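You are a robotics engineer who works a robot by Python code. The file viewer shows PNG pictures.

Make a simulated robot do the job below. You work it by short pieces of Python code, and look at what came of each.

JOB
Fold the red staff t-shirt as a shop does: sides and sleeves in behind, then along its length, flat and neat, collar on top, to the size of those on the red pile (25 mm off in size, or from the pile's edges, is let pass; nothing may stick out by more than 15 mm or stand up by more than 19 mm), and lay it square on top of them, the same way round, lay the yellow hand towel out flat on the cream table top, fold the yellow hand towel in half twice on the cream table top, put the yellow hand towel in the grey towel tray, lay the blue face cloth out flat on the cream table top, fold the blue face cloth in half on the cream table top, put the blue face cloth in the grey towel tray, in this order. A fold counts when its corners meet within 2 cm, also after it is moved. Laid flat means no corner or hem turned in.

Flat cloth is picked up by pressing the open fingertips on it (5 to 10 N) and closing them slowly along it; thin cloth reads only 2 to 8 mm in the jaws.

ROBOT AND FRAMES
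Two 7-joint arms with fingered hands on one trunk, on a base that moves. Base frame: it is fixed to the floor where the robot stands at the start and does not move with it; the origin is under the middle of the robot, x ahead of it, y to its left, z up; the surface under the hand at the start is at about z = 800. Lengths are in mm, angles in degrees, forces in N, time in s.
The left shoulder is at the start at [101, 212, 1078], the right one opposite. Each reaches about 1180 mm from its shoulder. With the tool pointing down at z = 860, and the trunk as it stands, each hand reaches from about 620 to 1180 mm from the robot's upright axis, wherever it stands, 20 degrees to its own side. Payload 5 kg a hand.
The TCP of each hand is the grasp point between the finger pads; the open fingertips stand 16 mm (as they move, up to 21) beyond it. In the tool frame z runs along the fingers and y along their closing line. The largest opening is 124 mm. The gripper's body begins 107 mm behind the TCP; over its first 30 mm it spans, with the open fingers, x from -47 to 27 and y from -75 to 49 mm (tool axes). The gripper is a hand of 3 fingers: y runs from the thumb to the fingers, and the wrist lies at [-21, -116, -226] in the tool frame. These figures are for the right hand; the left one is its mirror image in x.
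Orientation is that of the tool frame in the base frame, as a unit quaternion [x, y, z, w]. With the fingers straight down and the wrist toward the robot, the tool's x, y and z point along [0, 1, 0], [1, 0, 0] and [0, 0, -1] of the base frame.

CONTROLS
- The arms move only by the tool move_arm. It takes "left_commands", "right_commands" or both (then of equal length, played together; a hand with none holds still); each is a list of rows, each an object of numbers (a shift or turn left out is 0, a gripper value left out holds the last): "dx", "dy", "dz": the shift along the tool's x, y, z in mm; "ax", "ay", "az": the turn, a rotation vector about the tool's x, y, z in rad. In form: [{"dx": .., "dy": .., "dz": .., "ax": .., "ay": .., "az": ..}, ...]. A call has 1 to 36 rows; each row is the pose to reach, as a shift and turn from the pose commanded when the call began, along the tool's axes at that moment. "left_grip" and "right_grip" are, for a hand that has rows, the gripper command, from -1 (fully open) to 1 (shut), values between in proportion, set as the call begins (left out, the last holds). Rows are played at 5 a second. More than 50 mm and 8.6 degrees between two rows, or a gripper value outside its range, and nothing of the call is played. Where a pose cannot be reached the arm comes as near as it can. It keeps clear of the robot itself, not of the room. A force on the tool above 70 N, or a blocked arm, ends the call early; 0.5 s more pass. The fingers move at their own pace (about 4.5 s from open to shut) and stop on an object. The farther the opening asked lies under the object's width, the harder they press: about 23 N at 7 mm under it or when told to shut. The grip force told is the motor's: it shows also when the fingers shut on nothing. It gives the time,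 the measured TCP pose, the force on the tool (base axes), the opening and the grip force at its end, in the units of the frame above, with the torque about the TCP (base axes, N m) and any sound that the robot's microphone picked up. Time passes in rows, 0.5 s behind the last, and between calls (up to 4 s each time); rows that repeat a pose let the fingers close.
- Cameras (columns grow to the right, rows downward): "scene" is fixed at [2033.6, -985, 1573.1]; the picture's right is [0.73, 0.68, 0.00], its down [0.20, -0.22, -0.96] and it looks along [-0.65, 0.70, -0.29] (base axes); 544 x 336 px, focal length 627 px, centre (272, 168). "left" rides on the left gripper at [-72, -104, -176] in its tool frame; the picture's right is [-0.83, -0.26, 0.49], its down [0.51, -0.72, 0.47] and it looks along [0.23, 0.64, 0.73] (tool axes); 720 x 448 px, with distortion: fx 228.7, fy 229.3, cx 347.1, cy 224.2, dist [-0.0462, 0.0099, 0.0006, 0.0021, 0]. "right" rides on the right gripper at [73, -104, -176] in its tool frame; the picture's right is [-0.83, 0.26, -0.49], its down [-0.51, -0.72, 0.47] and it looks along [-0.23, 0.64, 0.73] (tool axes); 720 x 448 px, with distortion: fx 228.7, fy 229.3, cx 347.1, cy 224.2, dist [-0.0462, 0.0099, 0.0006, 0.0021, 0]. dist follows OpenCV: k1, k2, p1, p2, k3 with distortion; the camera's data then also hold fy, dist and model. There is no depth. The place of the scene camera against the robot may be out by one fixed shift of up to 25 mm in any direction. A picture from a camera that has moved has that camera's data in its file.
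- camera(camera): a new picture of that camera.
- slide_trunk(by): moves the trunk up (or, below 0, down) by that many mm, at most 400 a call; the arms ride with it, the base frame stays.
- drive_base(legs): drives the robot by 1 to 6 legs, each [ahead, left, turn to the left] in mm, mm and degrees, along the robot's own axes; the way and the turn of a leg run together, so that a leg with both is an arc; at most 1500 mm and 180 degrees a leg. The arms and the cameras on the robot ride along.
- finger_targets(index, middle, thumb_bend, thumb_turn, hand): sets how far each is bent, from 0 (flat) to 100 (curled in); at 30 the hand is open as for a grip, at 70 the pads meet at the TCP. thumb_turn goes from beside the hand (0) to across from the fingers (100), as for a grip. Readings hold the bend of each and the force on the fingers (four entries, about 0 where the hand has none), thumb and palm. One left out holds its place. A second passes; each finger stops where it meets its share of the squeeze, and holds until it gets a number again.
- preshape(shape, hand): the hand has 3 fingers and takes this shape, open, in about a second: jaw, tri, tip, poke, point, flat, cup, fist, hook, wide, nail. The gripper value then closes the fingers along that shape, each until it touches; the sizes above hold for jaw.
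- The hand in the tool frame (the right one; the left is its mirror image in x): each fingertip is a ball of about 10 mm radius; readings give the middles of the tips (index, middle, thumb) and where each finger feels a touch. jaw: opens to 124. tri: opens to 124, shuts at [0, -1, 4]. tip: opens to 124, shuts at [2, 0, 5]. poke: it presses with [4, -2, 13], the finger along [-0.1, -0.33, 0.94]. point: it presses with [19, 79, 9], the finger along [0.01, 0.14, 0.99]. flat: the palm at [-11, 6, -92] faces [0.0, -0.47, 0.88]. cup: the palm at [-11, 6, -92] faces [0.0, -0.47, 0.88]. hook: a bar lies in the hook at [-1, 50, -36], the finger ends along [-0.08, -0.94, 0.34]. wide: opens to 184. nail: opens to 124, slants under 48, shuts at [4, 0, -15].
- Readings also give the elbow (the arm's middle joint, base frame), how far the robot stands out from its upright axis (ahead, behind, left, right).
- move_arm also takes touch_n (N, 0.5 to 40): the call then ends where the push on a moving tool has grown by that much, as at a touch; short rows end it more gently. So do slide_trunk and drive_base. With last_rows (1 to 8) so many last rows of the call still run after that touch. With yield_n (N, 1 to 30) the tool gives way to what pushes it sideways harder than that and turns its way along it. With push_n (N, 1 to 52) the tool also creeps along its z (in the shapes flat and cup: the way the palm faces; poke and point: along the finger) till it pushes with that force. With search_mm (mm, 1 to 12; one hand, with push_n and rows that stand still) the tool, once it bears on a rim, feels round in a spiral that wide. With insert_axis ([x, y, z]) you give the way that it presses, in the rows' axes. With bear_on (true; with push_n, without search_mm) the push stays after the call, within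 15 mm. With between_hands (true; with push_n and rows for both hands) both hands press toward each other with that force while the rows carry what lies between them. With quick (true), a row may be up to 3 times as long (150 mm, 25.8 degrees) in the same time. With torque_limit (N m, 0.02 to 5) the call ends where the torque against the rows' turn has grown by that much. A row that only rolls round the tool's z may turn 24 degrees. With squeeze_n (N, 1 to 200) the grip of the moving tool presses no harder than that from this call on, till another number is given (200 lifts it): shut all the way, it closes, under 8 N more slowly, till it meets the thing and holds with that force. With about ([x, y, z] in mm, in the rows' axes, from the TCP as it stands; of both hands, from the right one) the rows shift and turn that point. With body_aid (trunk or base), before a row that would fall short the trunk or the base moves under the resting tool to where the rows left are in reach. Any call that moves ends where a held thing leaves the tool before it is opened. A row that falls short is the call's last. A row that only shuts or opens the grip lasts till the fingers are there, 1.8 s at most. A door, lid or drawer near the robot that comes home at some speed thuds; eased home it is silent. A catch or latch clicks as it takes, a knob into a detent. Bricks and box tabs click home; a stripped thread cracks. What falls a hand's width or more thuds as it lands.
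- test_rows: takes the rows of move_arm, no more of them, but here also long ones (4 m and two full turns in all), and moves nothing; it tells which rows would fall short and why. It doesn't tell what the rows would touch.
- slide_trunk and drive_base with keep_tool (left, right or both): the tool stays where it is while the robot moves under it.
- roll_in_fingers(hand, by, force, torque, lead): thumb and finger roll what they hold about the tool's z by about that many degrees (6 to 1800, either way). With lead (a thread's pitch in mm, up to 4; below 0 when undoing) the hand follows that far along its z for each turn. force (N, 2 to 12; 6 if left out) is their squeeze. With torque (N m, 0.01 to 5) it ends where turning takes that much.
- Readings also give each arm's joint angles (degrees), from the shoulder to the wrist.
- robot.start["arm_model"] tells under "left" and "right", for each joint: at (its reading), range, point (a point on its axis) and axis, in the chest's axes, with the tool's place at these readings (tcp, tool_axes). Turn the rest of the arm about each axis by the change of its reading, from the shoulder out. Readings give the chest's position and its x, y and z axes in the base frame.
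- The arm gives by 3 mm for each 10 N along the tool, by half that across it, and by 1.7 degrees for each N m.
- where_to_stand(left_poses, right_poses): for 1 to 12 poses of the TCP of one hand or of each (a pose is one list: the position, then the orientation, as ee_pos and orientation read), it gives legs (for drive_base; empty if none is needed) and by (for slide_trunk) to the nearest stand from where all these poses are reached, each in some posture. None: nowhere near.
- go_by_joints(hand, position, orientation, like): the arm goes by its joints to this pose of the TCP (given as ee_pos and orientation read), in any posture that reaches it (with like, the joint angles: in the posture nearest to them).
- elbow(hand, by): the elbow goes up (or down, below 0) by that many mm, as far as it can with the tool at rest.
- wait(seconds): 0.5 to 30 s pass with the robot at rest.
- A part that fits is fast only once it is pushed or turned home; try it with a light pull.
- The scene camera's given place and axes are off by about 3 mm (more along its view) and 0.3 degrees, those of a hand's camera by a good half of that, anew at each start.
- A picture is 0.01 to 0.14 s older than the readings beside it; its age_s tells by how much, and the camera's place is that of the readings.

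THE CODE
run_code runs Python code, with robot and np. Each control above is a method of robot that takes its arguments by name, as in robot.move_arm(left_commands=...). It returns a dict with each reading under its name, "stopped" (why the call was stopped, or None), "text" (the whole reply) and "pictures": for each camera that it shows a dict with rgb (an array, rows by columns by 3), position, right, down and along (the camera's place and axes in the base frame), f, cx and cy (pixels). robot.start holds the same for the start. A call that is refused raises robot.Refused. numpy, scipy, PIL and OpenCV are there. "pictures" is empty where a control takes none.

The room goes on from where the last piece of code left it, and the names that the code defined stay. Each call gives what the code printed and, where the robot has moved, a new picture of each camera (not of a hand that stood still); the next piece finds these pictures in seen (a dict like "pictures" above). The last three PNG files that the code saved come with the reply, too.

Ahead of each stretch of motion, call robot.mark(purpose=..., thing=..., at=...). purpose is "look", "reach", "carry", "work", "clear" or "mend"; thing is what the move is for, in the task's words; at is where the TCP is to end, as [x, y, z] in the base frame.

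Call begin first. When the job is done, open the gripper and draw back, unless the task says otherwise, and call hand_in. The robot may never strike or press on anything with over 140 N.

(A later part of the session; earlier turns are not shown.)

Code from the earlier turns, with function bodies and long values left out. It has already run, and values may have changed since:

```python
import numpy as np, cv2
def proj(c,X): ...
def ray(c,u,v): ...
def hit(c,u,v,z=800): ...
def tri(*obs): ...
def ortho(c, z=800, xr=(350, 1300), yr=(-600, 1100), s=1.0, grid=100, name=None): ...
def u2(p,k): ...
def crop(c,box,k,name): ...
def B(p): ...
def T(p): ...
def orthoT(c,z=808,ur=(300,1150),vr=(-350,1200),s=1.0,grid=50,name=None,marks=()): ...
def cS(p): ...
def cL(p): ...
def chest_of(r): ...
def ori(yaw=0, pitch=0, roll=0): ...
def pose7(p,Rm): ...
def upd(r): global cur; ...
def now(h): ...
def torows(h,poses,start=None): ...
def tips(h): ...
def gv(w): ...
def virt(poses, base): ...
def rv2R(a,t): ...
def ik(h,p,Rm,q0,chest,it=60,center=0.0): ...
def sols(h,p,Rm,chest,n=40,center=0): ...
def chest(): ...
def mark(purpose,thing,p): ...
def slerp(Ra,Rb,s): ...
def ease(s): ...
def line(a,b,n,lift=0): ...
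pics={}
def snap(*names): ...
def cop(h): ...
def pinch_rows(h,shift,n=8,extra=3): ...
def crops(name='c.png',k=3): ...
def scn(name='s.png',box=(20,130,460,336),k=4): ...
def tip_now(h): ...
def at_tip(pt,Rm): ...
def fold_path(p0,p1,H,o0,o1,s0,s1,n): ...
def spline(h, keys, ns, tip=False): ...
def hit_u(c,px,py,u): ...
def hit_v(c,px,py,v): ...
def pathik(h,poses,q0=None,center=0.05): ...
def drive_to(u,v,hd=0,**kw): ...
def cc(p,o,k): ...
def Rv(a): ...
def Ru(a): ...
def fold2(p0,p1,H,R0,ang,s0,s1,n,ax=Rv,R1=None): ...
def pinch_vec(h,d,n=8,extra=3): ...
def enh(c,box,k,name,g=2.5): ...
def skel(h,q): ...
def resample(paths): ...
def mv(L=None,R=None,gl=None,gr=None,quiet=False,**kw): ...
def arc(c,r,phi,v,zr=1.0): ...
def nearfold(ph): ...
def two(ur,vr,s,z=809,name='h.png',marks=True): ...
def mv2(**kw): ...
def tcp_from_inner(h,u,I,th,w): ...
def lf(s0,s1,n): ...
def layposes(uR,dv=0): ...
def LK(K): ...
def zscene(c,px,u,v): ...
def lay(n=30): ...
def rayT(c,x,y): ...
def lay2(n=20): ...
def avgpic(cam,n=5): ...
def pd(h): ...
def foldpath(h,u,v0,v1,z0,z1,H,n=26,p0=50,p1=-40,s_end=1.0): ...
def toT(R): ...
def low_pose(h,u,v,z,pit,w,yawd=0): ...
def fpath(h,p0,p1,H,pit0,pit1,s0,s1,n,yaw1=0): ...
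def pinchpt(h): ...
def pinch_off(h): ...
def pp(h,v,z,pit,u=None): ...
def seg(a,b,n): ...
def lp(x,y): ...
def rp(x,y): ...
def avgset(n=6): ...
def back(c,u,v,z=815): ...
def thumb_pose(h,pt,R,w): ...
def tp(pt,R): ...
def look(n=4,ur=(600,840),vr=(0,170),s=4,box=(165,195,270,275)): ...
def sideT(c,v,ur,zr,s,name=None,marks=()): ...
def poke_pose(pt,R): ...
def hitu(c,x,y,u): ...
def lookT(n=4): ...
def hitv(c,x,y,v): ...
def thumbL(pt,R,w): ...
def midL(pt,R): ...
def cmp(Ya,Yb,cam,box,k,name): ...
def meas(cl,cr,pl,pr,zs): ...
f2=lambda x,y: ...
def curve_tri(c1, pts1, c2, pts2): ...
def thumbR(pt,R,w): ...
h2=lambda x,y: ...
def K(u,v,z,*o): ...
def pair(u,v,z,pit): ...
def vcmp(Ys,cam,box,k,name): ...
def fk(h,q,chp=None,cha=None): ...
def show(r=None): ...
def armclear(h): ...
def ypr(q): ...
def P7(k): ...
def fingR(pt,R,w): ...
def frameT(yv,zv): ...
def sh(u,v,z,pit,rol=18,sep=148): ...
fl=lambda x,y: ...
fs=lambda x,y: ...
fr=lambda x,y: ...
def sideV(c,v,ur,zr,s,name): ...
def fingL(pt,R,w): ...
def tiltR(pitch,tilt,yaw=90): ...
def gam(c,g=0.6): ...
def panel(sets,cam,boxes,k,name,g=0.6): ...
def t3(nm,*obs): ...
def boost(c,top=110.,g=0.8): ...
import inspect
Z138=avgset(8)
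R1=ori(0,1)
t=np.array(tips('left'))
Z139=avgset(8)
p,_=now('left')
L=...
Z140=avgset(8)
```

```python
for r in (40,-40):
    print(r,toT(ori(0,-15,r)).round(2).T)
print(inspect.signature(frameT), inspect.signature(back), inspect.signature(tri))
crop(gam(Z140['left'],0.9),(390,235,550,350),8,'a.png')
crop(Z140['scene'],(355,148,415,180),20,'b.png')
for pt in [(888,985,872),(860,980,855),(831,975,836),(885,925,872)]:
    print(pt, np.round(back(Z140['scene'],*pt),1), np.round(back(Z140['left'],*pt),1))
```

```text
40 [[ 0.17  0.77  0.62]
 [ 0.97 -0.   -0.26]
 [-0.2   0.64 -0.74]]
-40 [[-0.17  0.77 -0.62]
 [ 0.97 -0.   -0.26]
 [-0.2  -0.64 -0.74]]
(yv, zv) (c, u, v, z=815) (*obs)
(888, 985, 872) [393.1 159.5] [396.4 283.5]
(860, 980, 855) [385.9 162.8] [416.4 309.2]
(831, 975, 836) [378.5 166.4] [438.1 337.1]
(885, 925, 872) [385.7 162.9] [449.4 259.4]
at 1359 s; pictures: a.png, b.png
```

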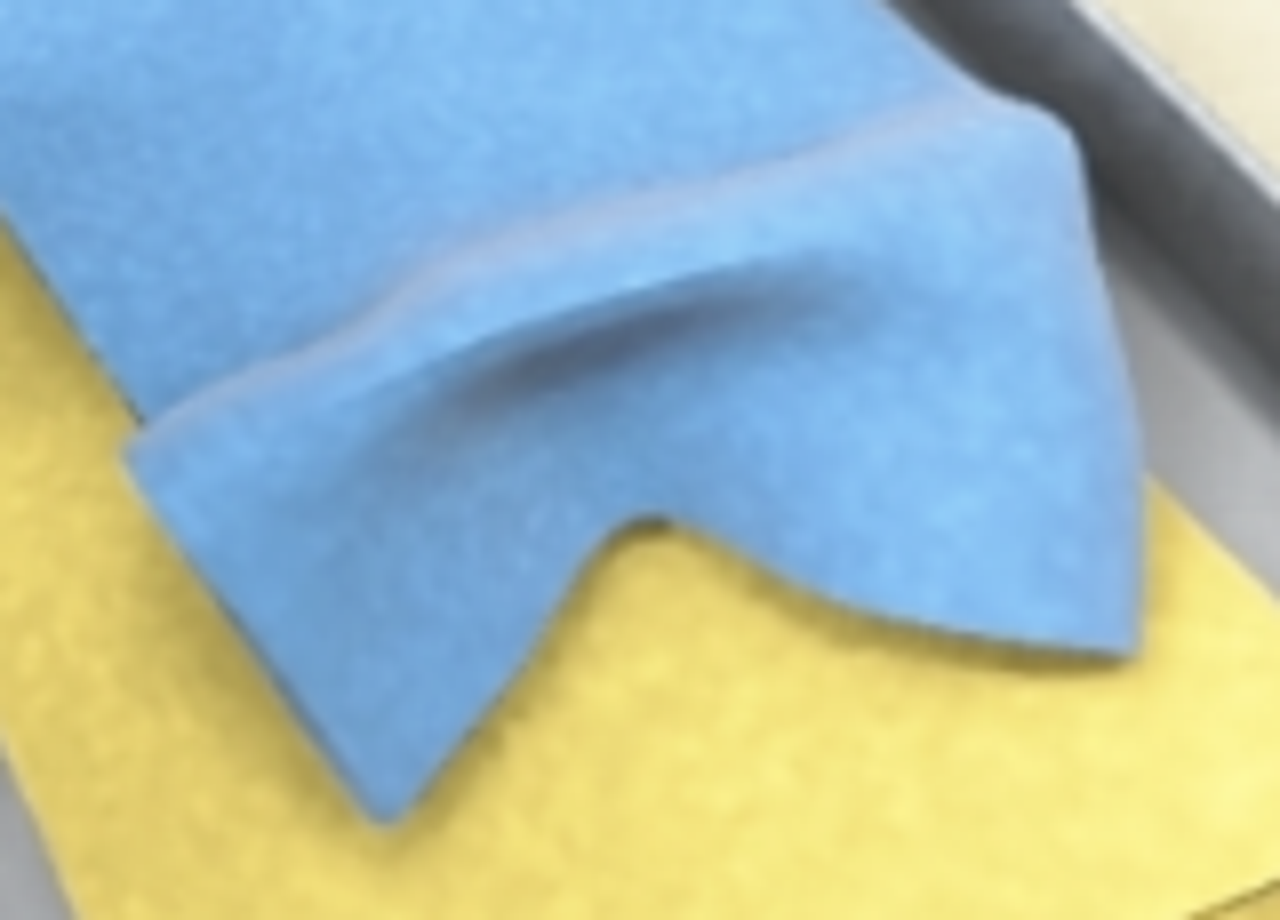

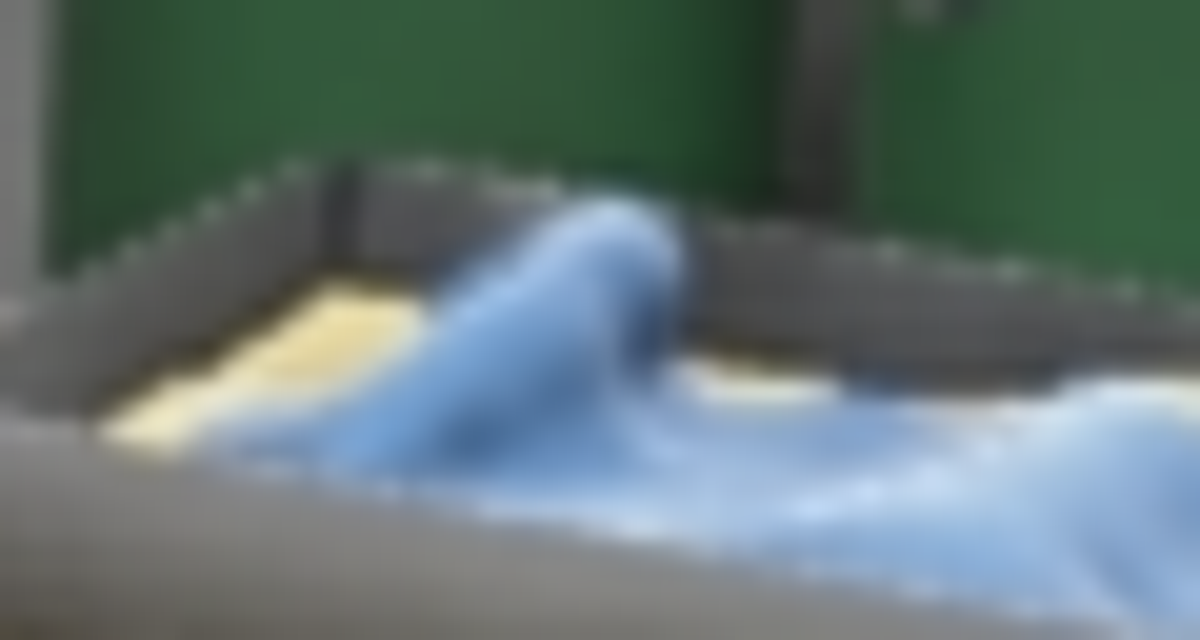

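```python
Rw=ori(-60,20)
tg=thumbL(np.array([846,961,880.]),Rw,50)
L=spline('left',[K(878,985,925,-30,10),tg],[5,5])
L2=L+[thumbL(np.array([846,961,846.]),Rw,50),thumbL(np.array([800,966,846.]),Rw,50)]
t=robot.test_rows(left_commands=torows('left',L2))['text']; print(t[:200])
if t.startswith('every'):
    mark('mend','blue face cloth',thumbL(np.array([800,966,846.]),Rw,50)[0])
    mv(L=L,gl=gv(50))
    print(np.round(tips('left'),1)); print(armclear('left'))
    Z141=avgset(8); pics.update(Z141)
    print(T(np.array(Z141['left']['position'])).round(0))
    crop(gam(Z141['left'],0.8),(270,220,530,420),5,'b.png')
```

```text
every row is in reach
left fingertips at the last pose, as now bent (base frame): [[701.0, 1009.0, 866.0], [720.0, 1022.0, 867.0], [679.0, 1051.0, 851.0]]
t 1362.0 stopped: None
  left [863.1 932.5 896.3] F [0.4, -0.1, -1.3] w 50.5 g 0.2 q [62, 55, -46, 52, 126, -63, -84] elb [ 359. 1037. 1155.]
  right [ 543.7 -183.1  981. ] F [0.1, -0.2, 0.8] w 58.0 g 0.0 q [44, 78, -42, 68, 153, -78, -102] elb [  82. -204. 1241.]
[[872.4 898.6 903.1]
 [893.1 909.6 904.1]
 [846.7 960.8 880.6]]
[([359.0, 1038.0], 1095), ([509.0, 1061.0], 1053), ([595.0, 1074.0], 1036), ([668.0, 1086.0], 1028), ([788.0, 1104.0], 1013)]
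[ 721. 1034. 1026.]
at 1362 s; pictures: scene, left, b.png
```

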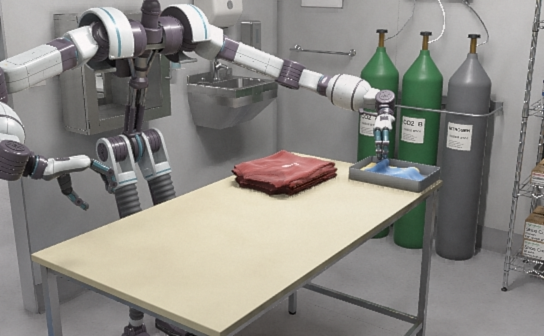

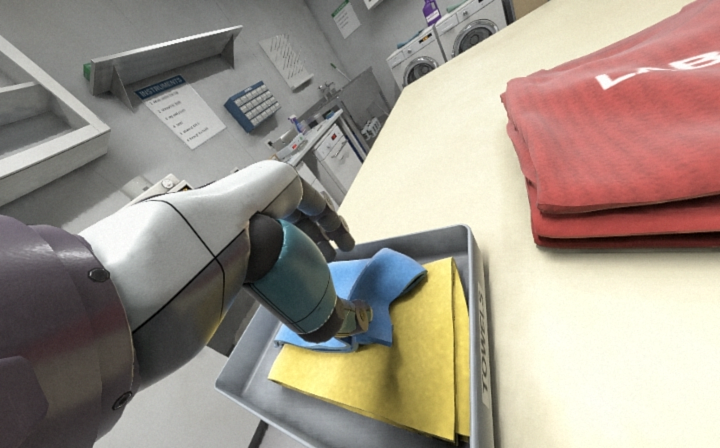

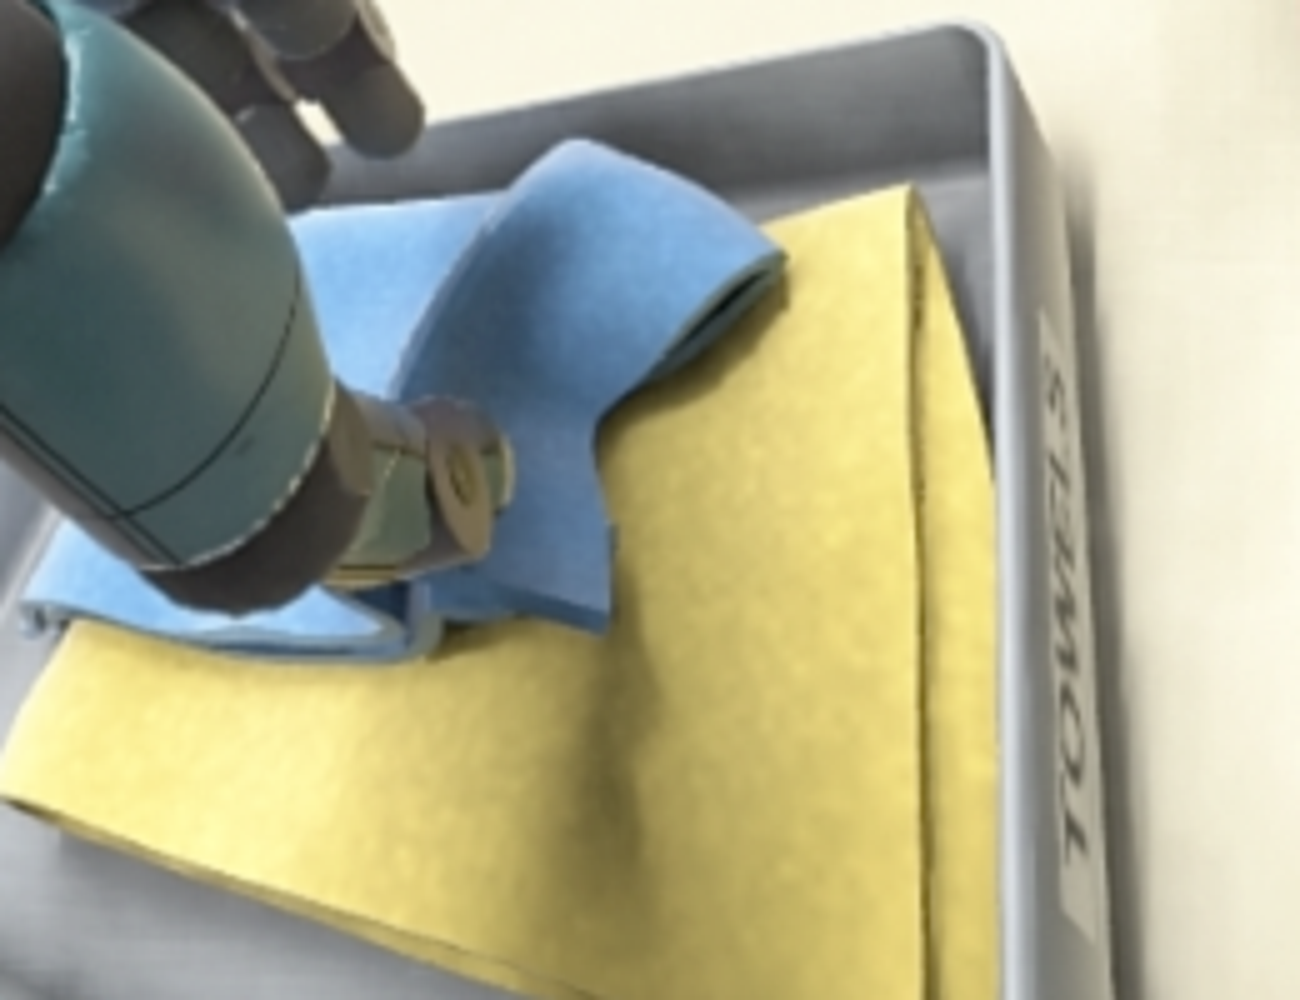

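```python
c=Z141['left']
t3('top corner',(c,391,347),(Z140['left'],438.3,338))
for z in (831,835,839):
    print(z,T(hit(c,392.8,324.6,z)).round(1), T(hit(c,378,343.3,z)).round(1))
crop(gam(c,0.7),(340,295,410,360),16,'a.png')
crop(gam(Z138['left'],0.7),(310,295,380,360),16,'b.png')
crop(gam(Z139['left'],0.7),(310,295,380,360),16,'c.png')
```

```text
top corner [829. 975. 848.] [1.4 1.4]
831 [844.2 949.2 831. ] [855.2 968.7 831. ]
835 [841.7 951.  835. ] [852.5 970.1 835. ]
839 [839.1 952.7 839. ] [849.7 971.4 839. ]
at 1362 s; pictures: a.png, b.png, c.png
```

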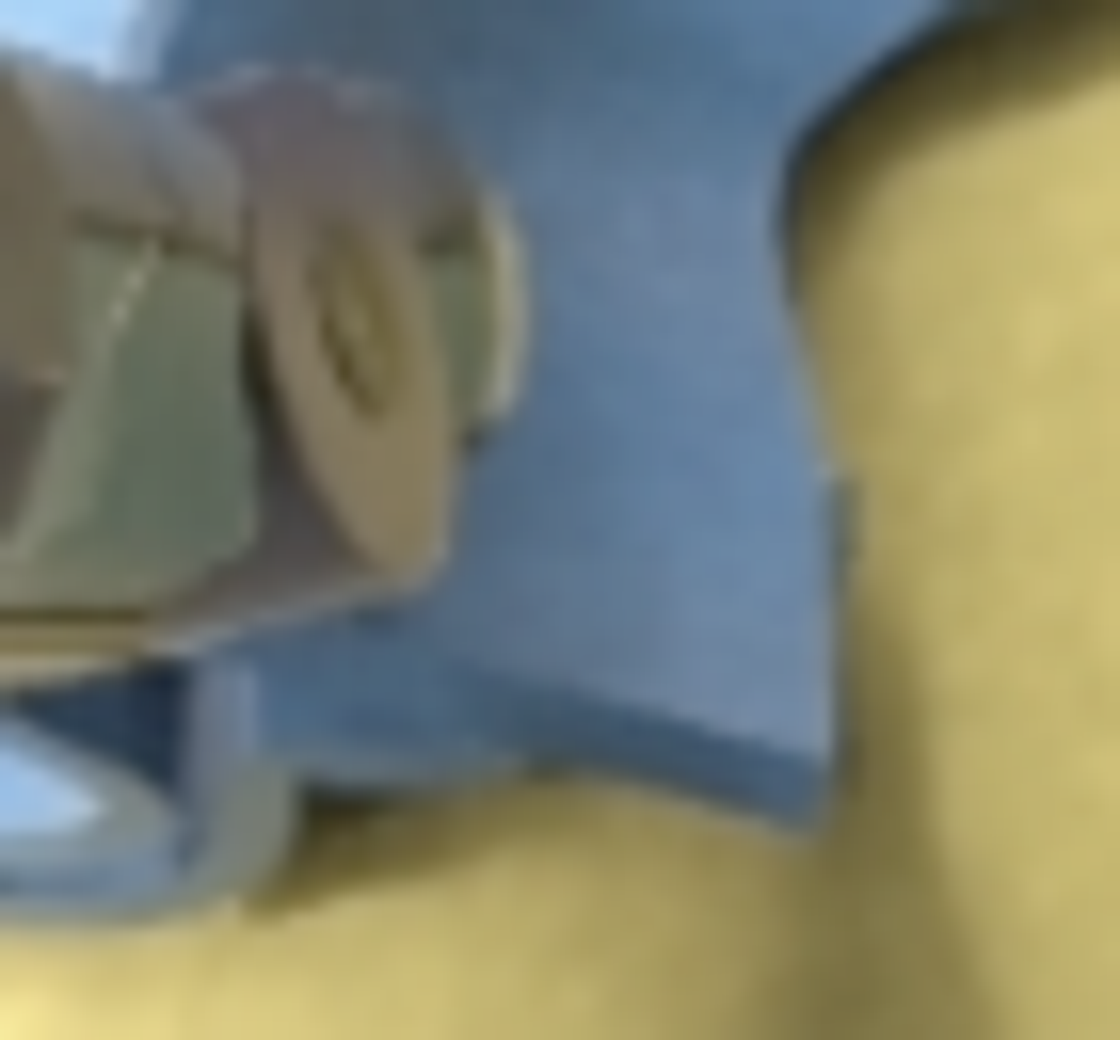

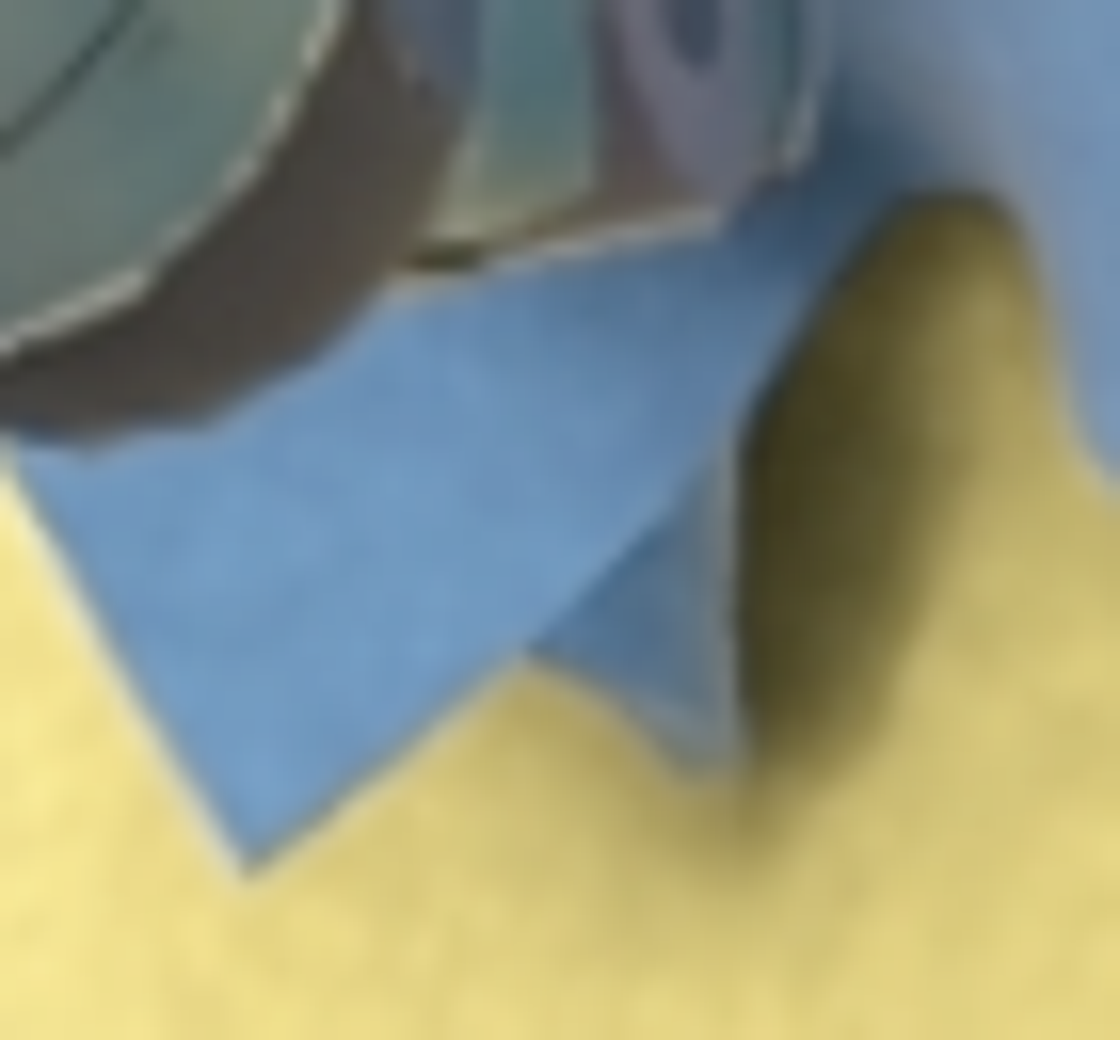

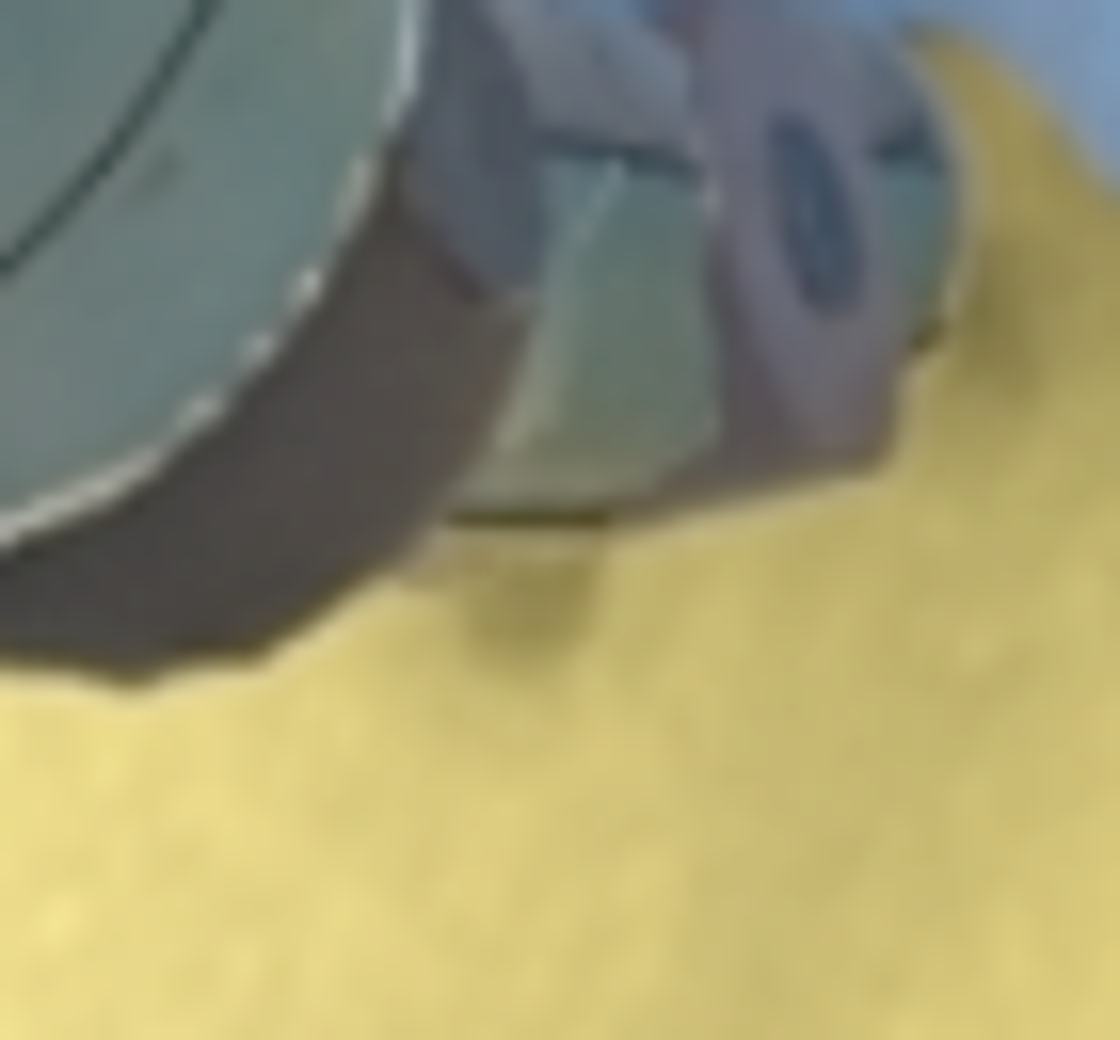

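```python
pts=[(852,956,877),(852,954,870),(850,953,864),(848,953,858),(846,953,854),(845,953,851),(844,953,848),(844,953,845),(844,953,842),(844,953,839)]
L=[thumbL(np.array(q,float),Rw,50) for q in pts]
mv(L=L,touch_n=1.2)
print(np.round(tips('left'),1))
Z142=avgset(6); pics.update(Z142)
crop(gam(Z142['left'],0.8),(270,220,530,420),5,'b.png')
```

```text
t 1364.9 stopped: stopped in row 10 (left hand): the force on the tool changed by as much as was asked; the commanded pose now lies on the row's line, as far along as the tool got
  left [860.3 925.5 860.3] F [0.2, -0.2, -0.3] w 49.2 g 0.0 q [60, 53, -45, 50, 125, -63, -87] elb [ 361. 1027. 1138.]
  right [ 543.5 -183.1  980.8] F [0.1, -0.3, 0.6] w 58.0 g 0.1 q [44, 78, -42, 68, 153, -78, -102] elb [  82. -204. 1241.]
!! stopped in row 10 (left hand): the force on the tool changed by as much as was asked; the commanded pose now lies on the row's line, as far along as the tool got []
[[869.7 891.6 867. ]
 [890.3 902.7 868. ]
 [844.3 953.1 845.3]]
at 1365 s; pictures: scene, left, b.png
```

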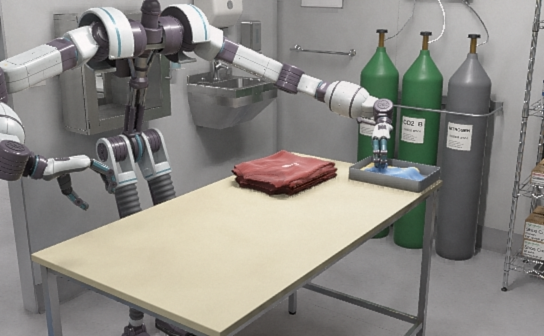

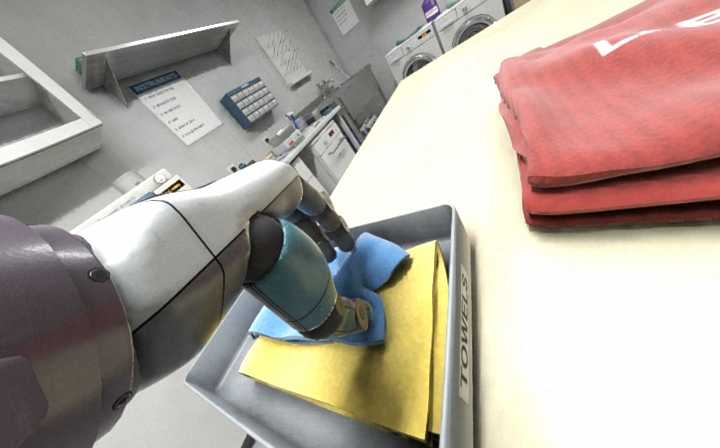

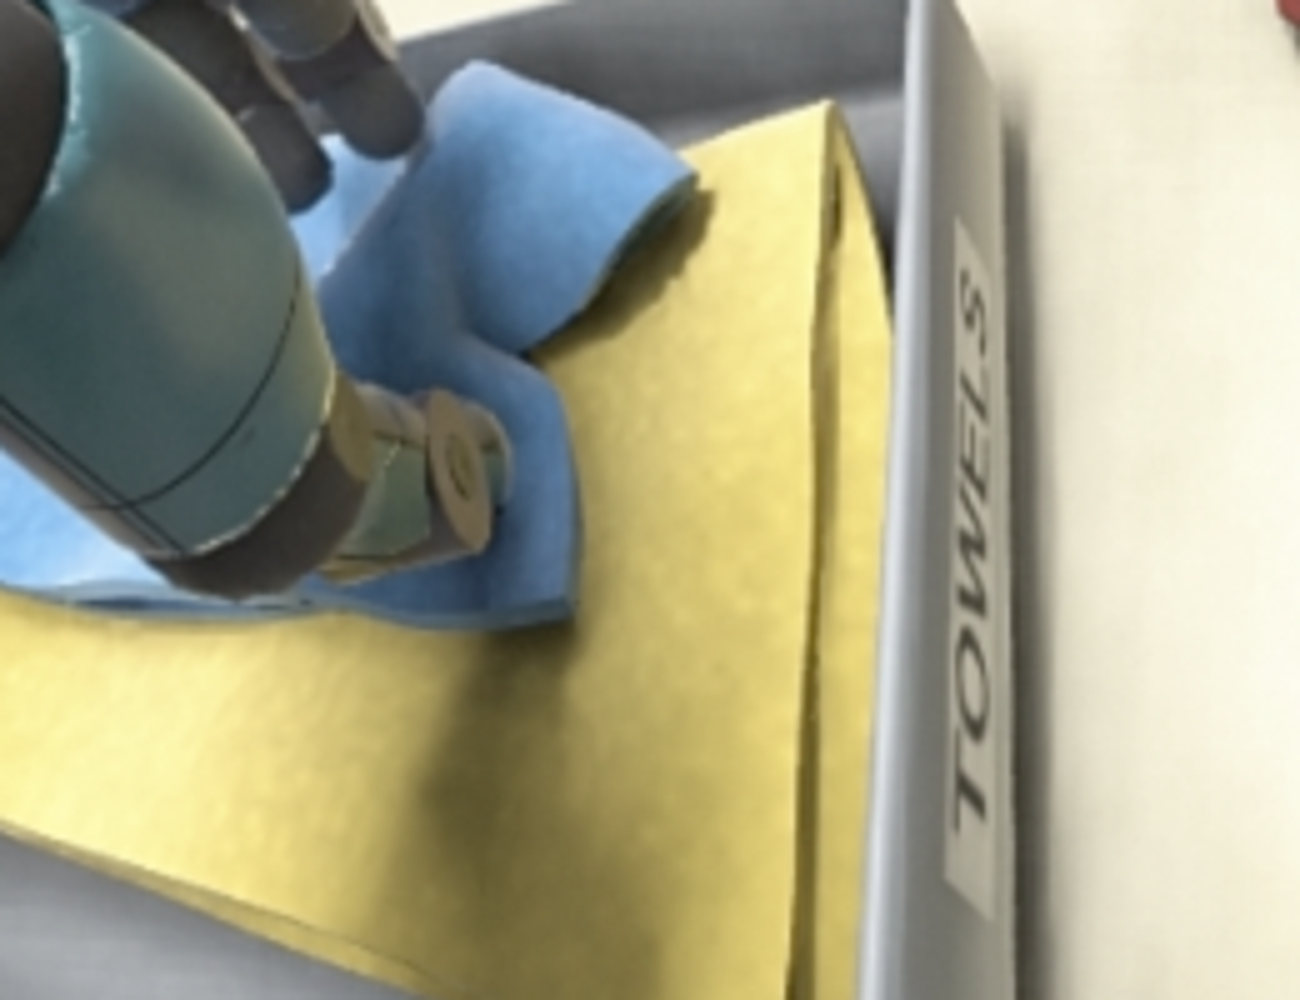

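```python
t0=np.array(tips('left'))[2]
L=[thumbL(t0+np.array([du,dv,0.3]),ori(-60,pt),50) for du,dv,pt in [(-1,0,24),(-4,0.5,28),(-8,1,30),(-12,1.5,30),(-16,2,30),(-20,2.5,30)]]
assert robot.test_rows(left_commands=torows('left',L))['text'].startswith('every')
mv(L=L,touch_n=3)
print(np.round(tips('left'),1)); print(armclear('left'))
Z143=avgset(6); pics.update(Z143)
crop(gam(Z143['left'],0.8),(250,220,510,448),5,'b.png')
crop(Z143['scene'],(330,120,460,205),9,'c.png')
```

```text
t 1366.4 stopped: None
  left [838.7 930.7 867.6] F [0.0, 0.0, -1.5] w 51.7 g 0.1 q [52, 54, -37, 51, 135, -64, -94] elb [ 331. 1037. 1118.]
  right [ 543.5 -183.   981. ] F [-0.1, -0.5, 0.7] w 58.0 g 0.0 q [44, 78, -42, 68, 153, -78, -102] elb [  82. -204. 1241.]
[[847.  897.5 880.9]
 [868.  909.8 881.3]
 [823.7 956.5 846.9]]
[([331.0, 1037.0], 1058), ([477.0, 1068.0], 1006), ([561.0, 1086.0], 983), ([632.0, 1101.0], 971), ([749.0, 1126.0], 949)]
at 1366 s; pictures: scene, left, b.png, c.png
```

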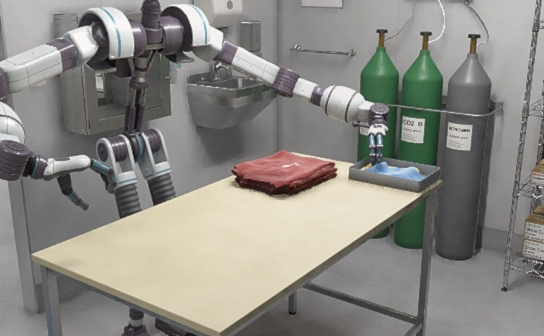

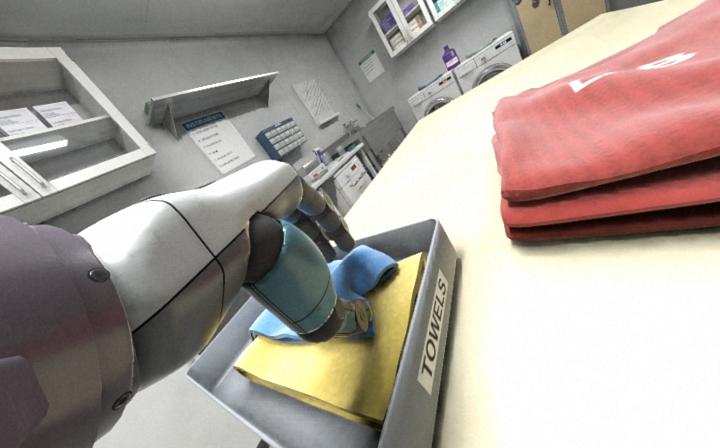

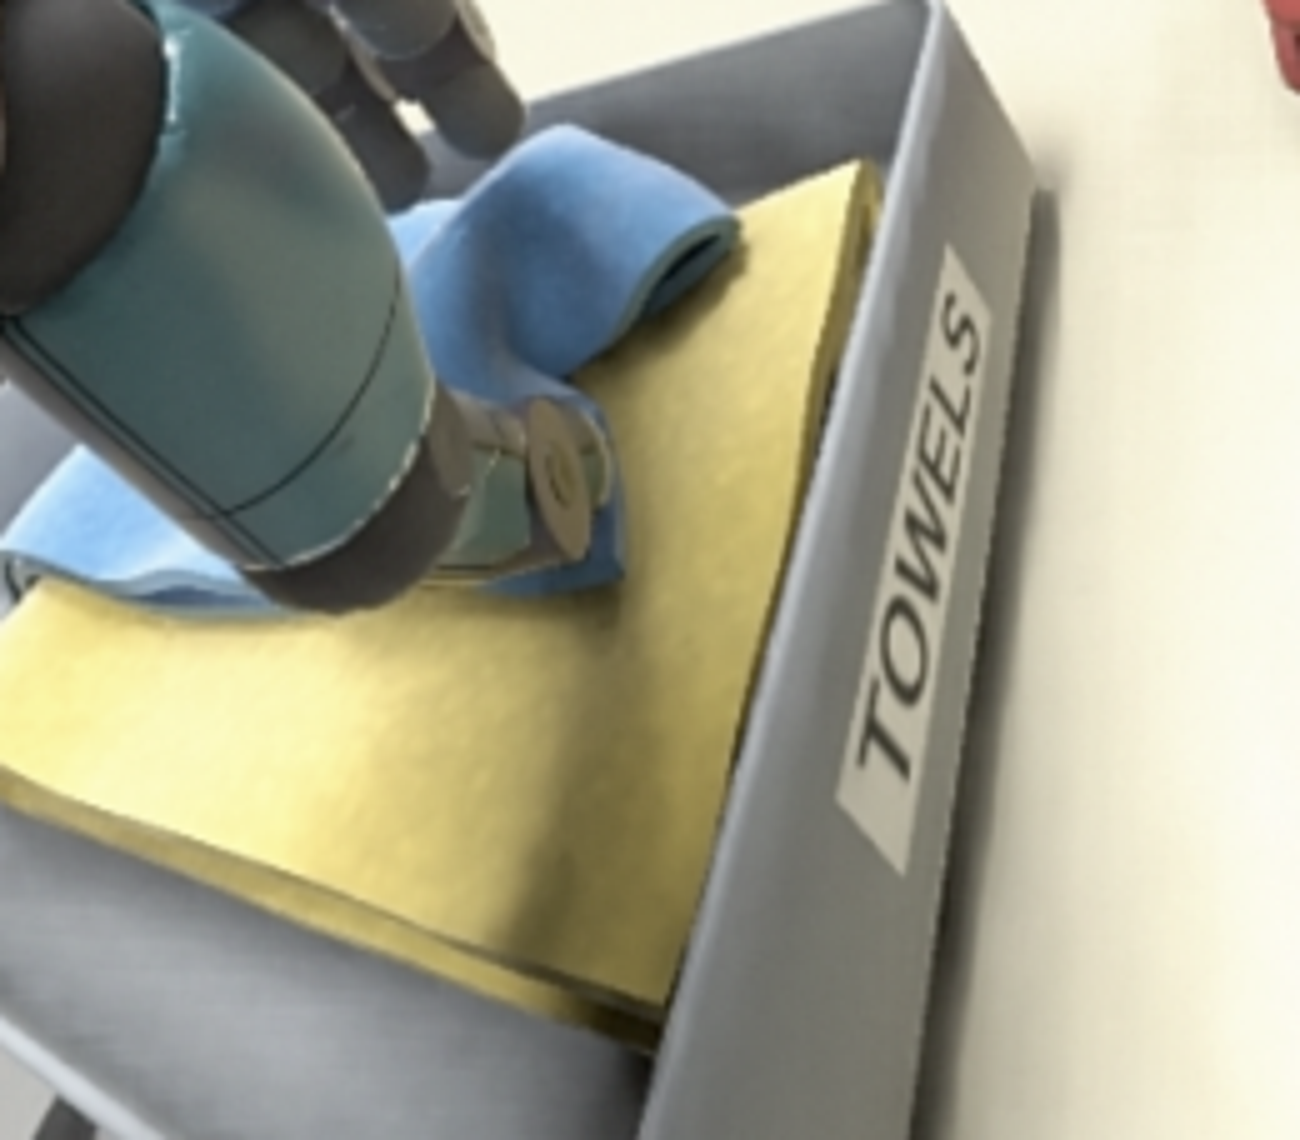

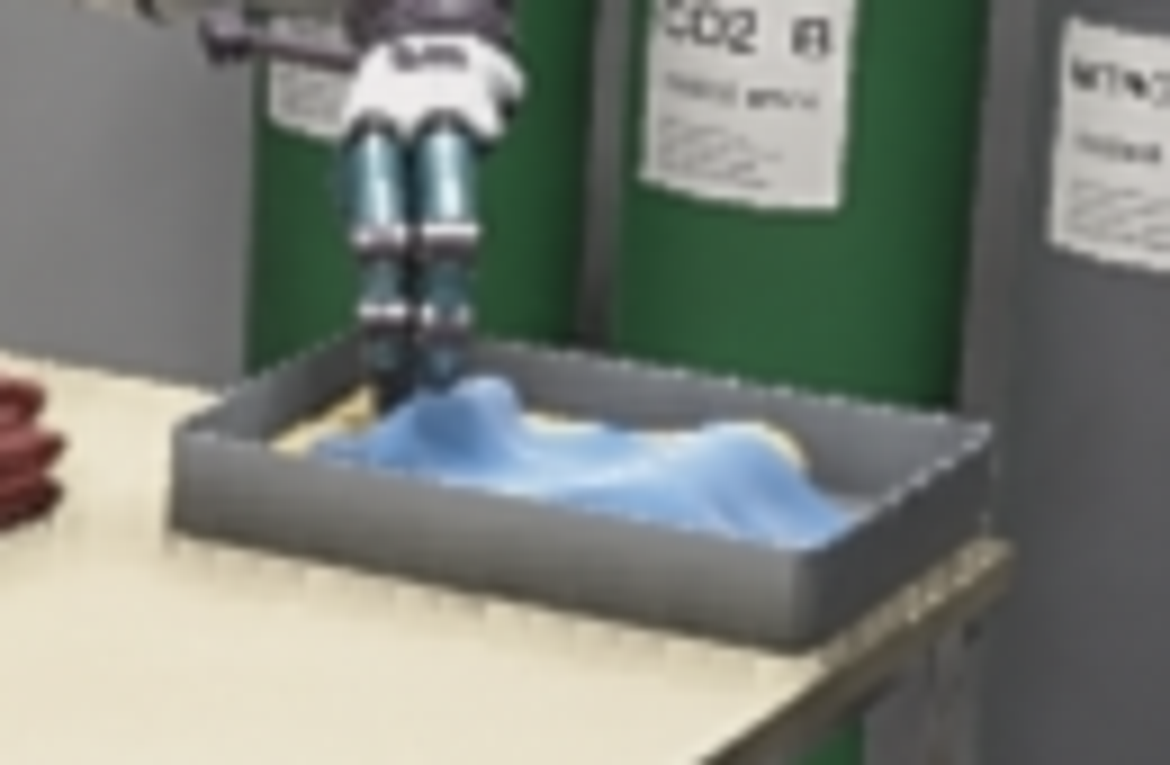

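```python
t0=np.array(tips('left'))[2]
L=[thumbL(t0+np.array([du,dv,dz]),ori(-60,pt),50) for du,dv,dz,pt in [(0,0,7,29),(2,0,16,27),(8,-2,24,25),(15,-4,27,24),(19,-5,27,24)]]
mv(L=L)
Z144=avgset(8); pics.update(Z144)
c=Z144['left']
print(np.round(tips('left'),1))
crop(gam(c,0.8),(270,220,530,448),5,'b.png')
orthoT(gam(c,0.9),z=836,ur=(740,1080),vr=(830,1070),s=3.6,grid=20,name='a.png')
```

```text
t 1367.8 stopped: None
  left [859.1 924.6 893. ] F [0.1, -0.2, -1.7] w 51.5 g 0.0 q [58, 54, -41, 53, 127, -64, -86] elb [ 350. 1035. 1139.]
  right [ 543.8 -183.   980.9] F [0.1, -0.5, 0.7] w 58.0 g 0.1 q [44, 78, -42, 68, 153, -78, -102] elb [  82. -204. 1241.]
[[867.6 891.7 902.2]
 [888.8 902.4 903.2]
 [843.4 952.3 875.7]]
at 1368 s; pictures: scene, left, b.png, a.png
```

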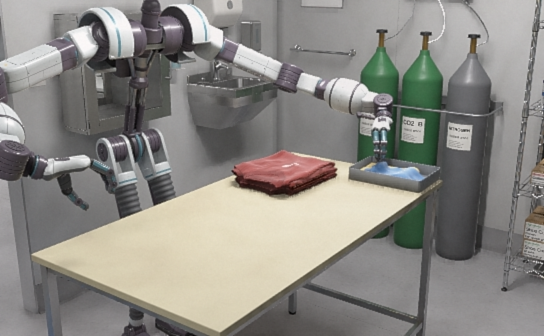

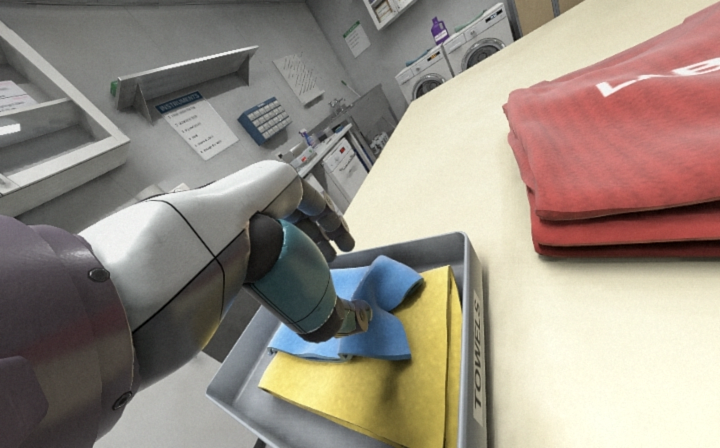

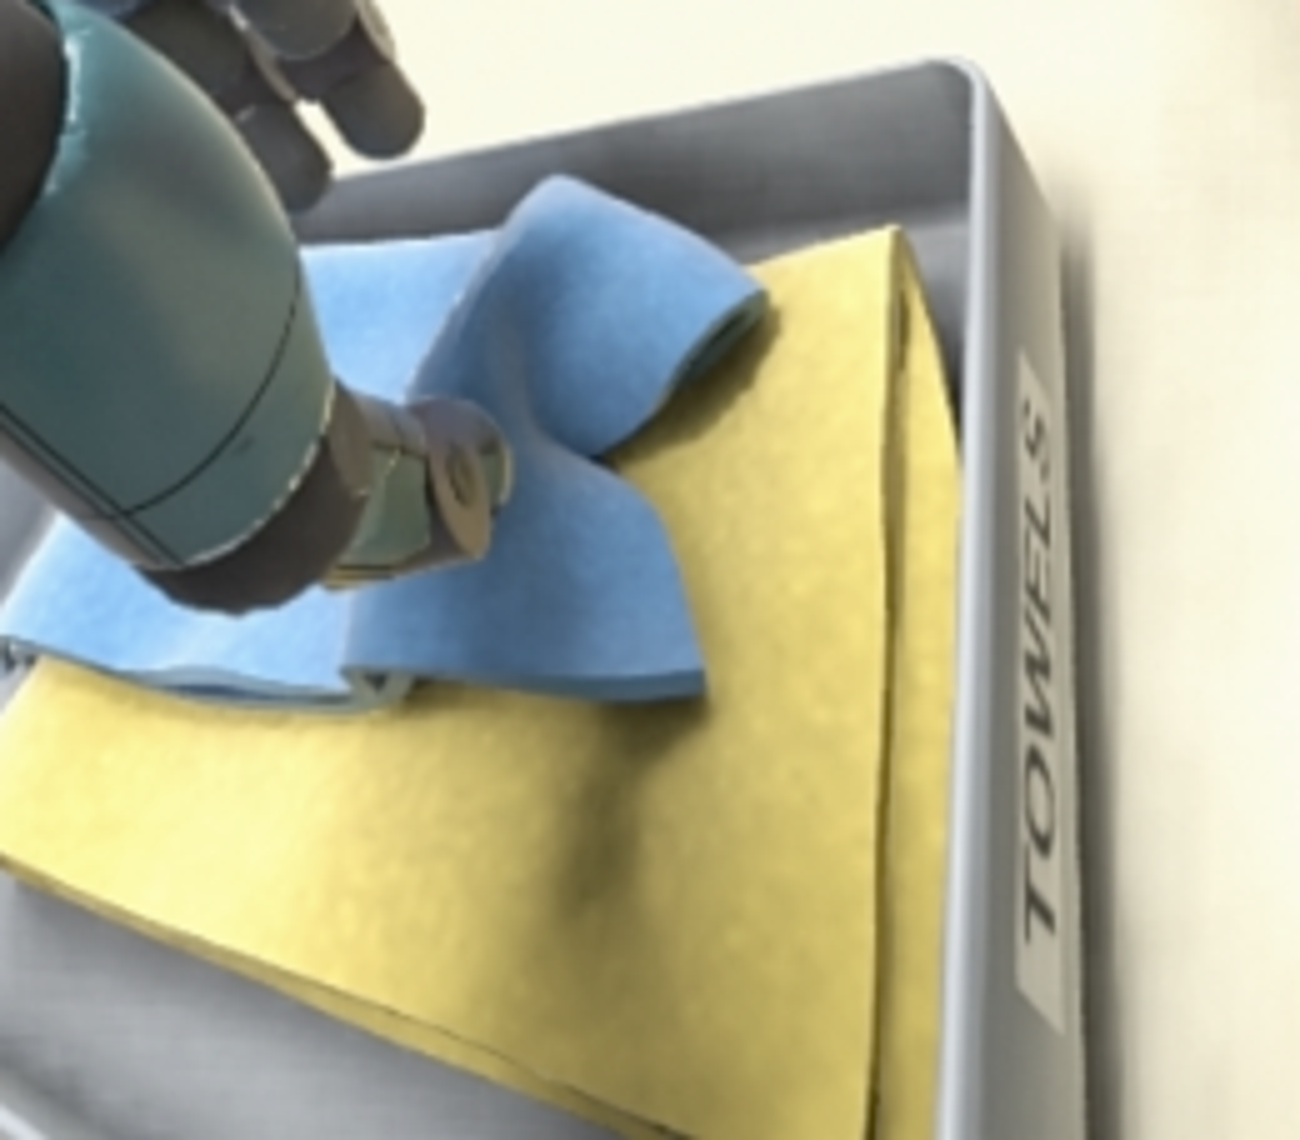

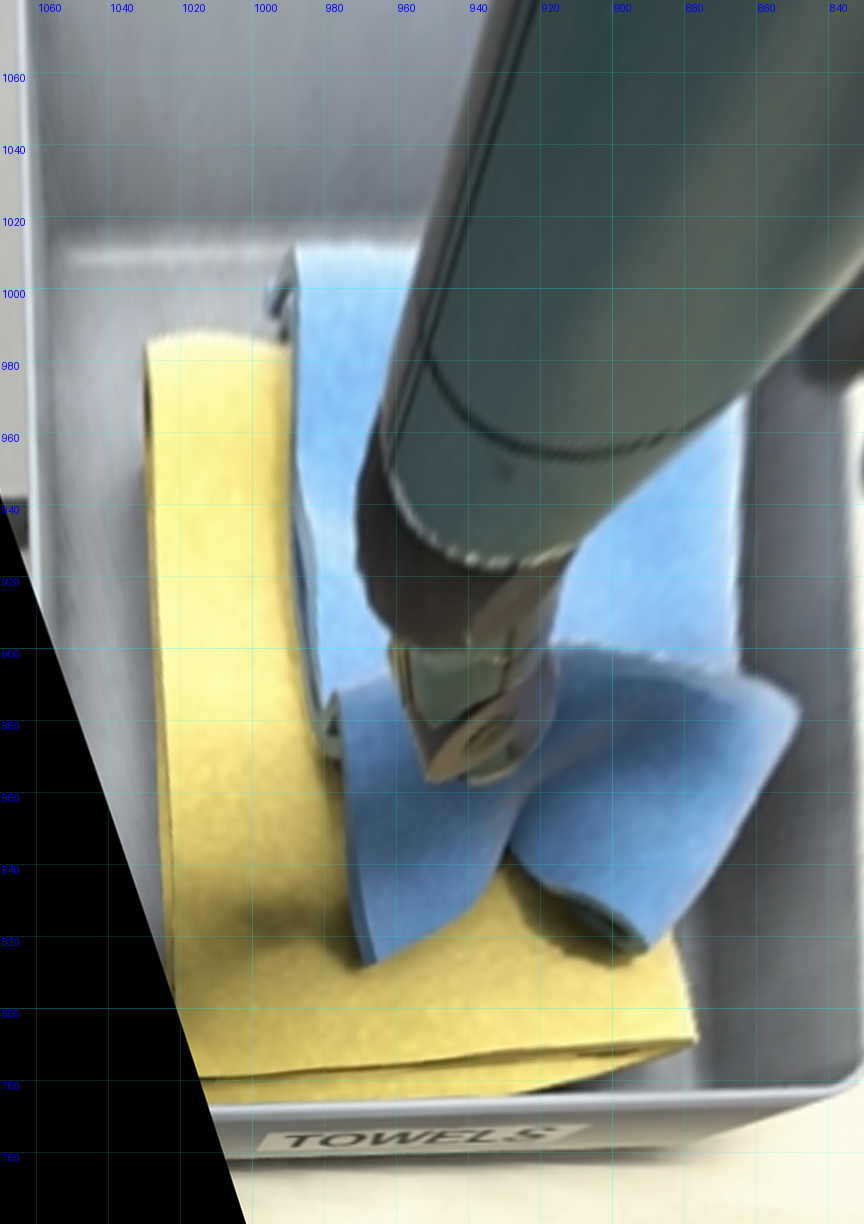

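```python
crop(gam(Z144['left'],0.6),(330,320,420,375),15,'a.png')
crop(gam(Z142['left'],0.6),(320,280,410,355),15,'b.png')
crop(gam(Z144['left'],0.6),(355,255,435,335),14,'c.png')
```

```text
at 1368 s; pictures: a.png, b.png, c.png
```

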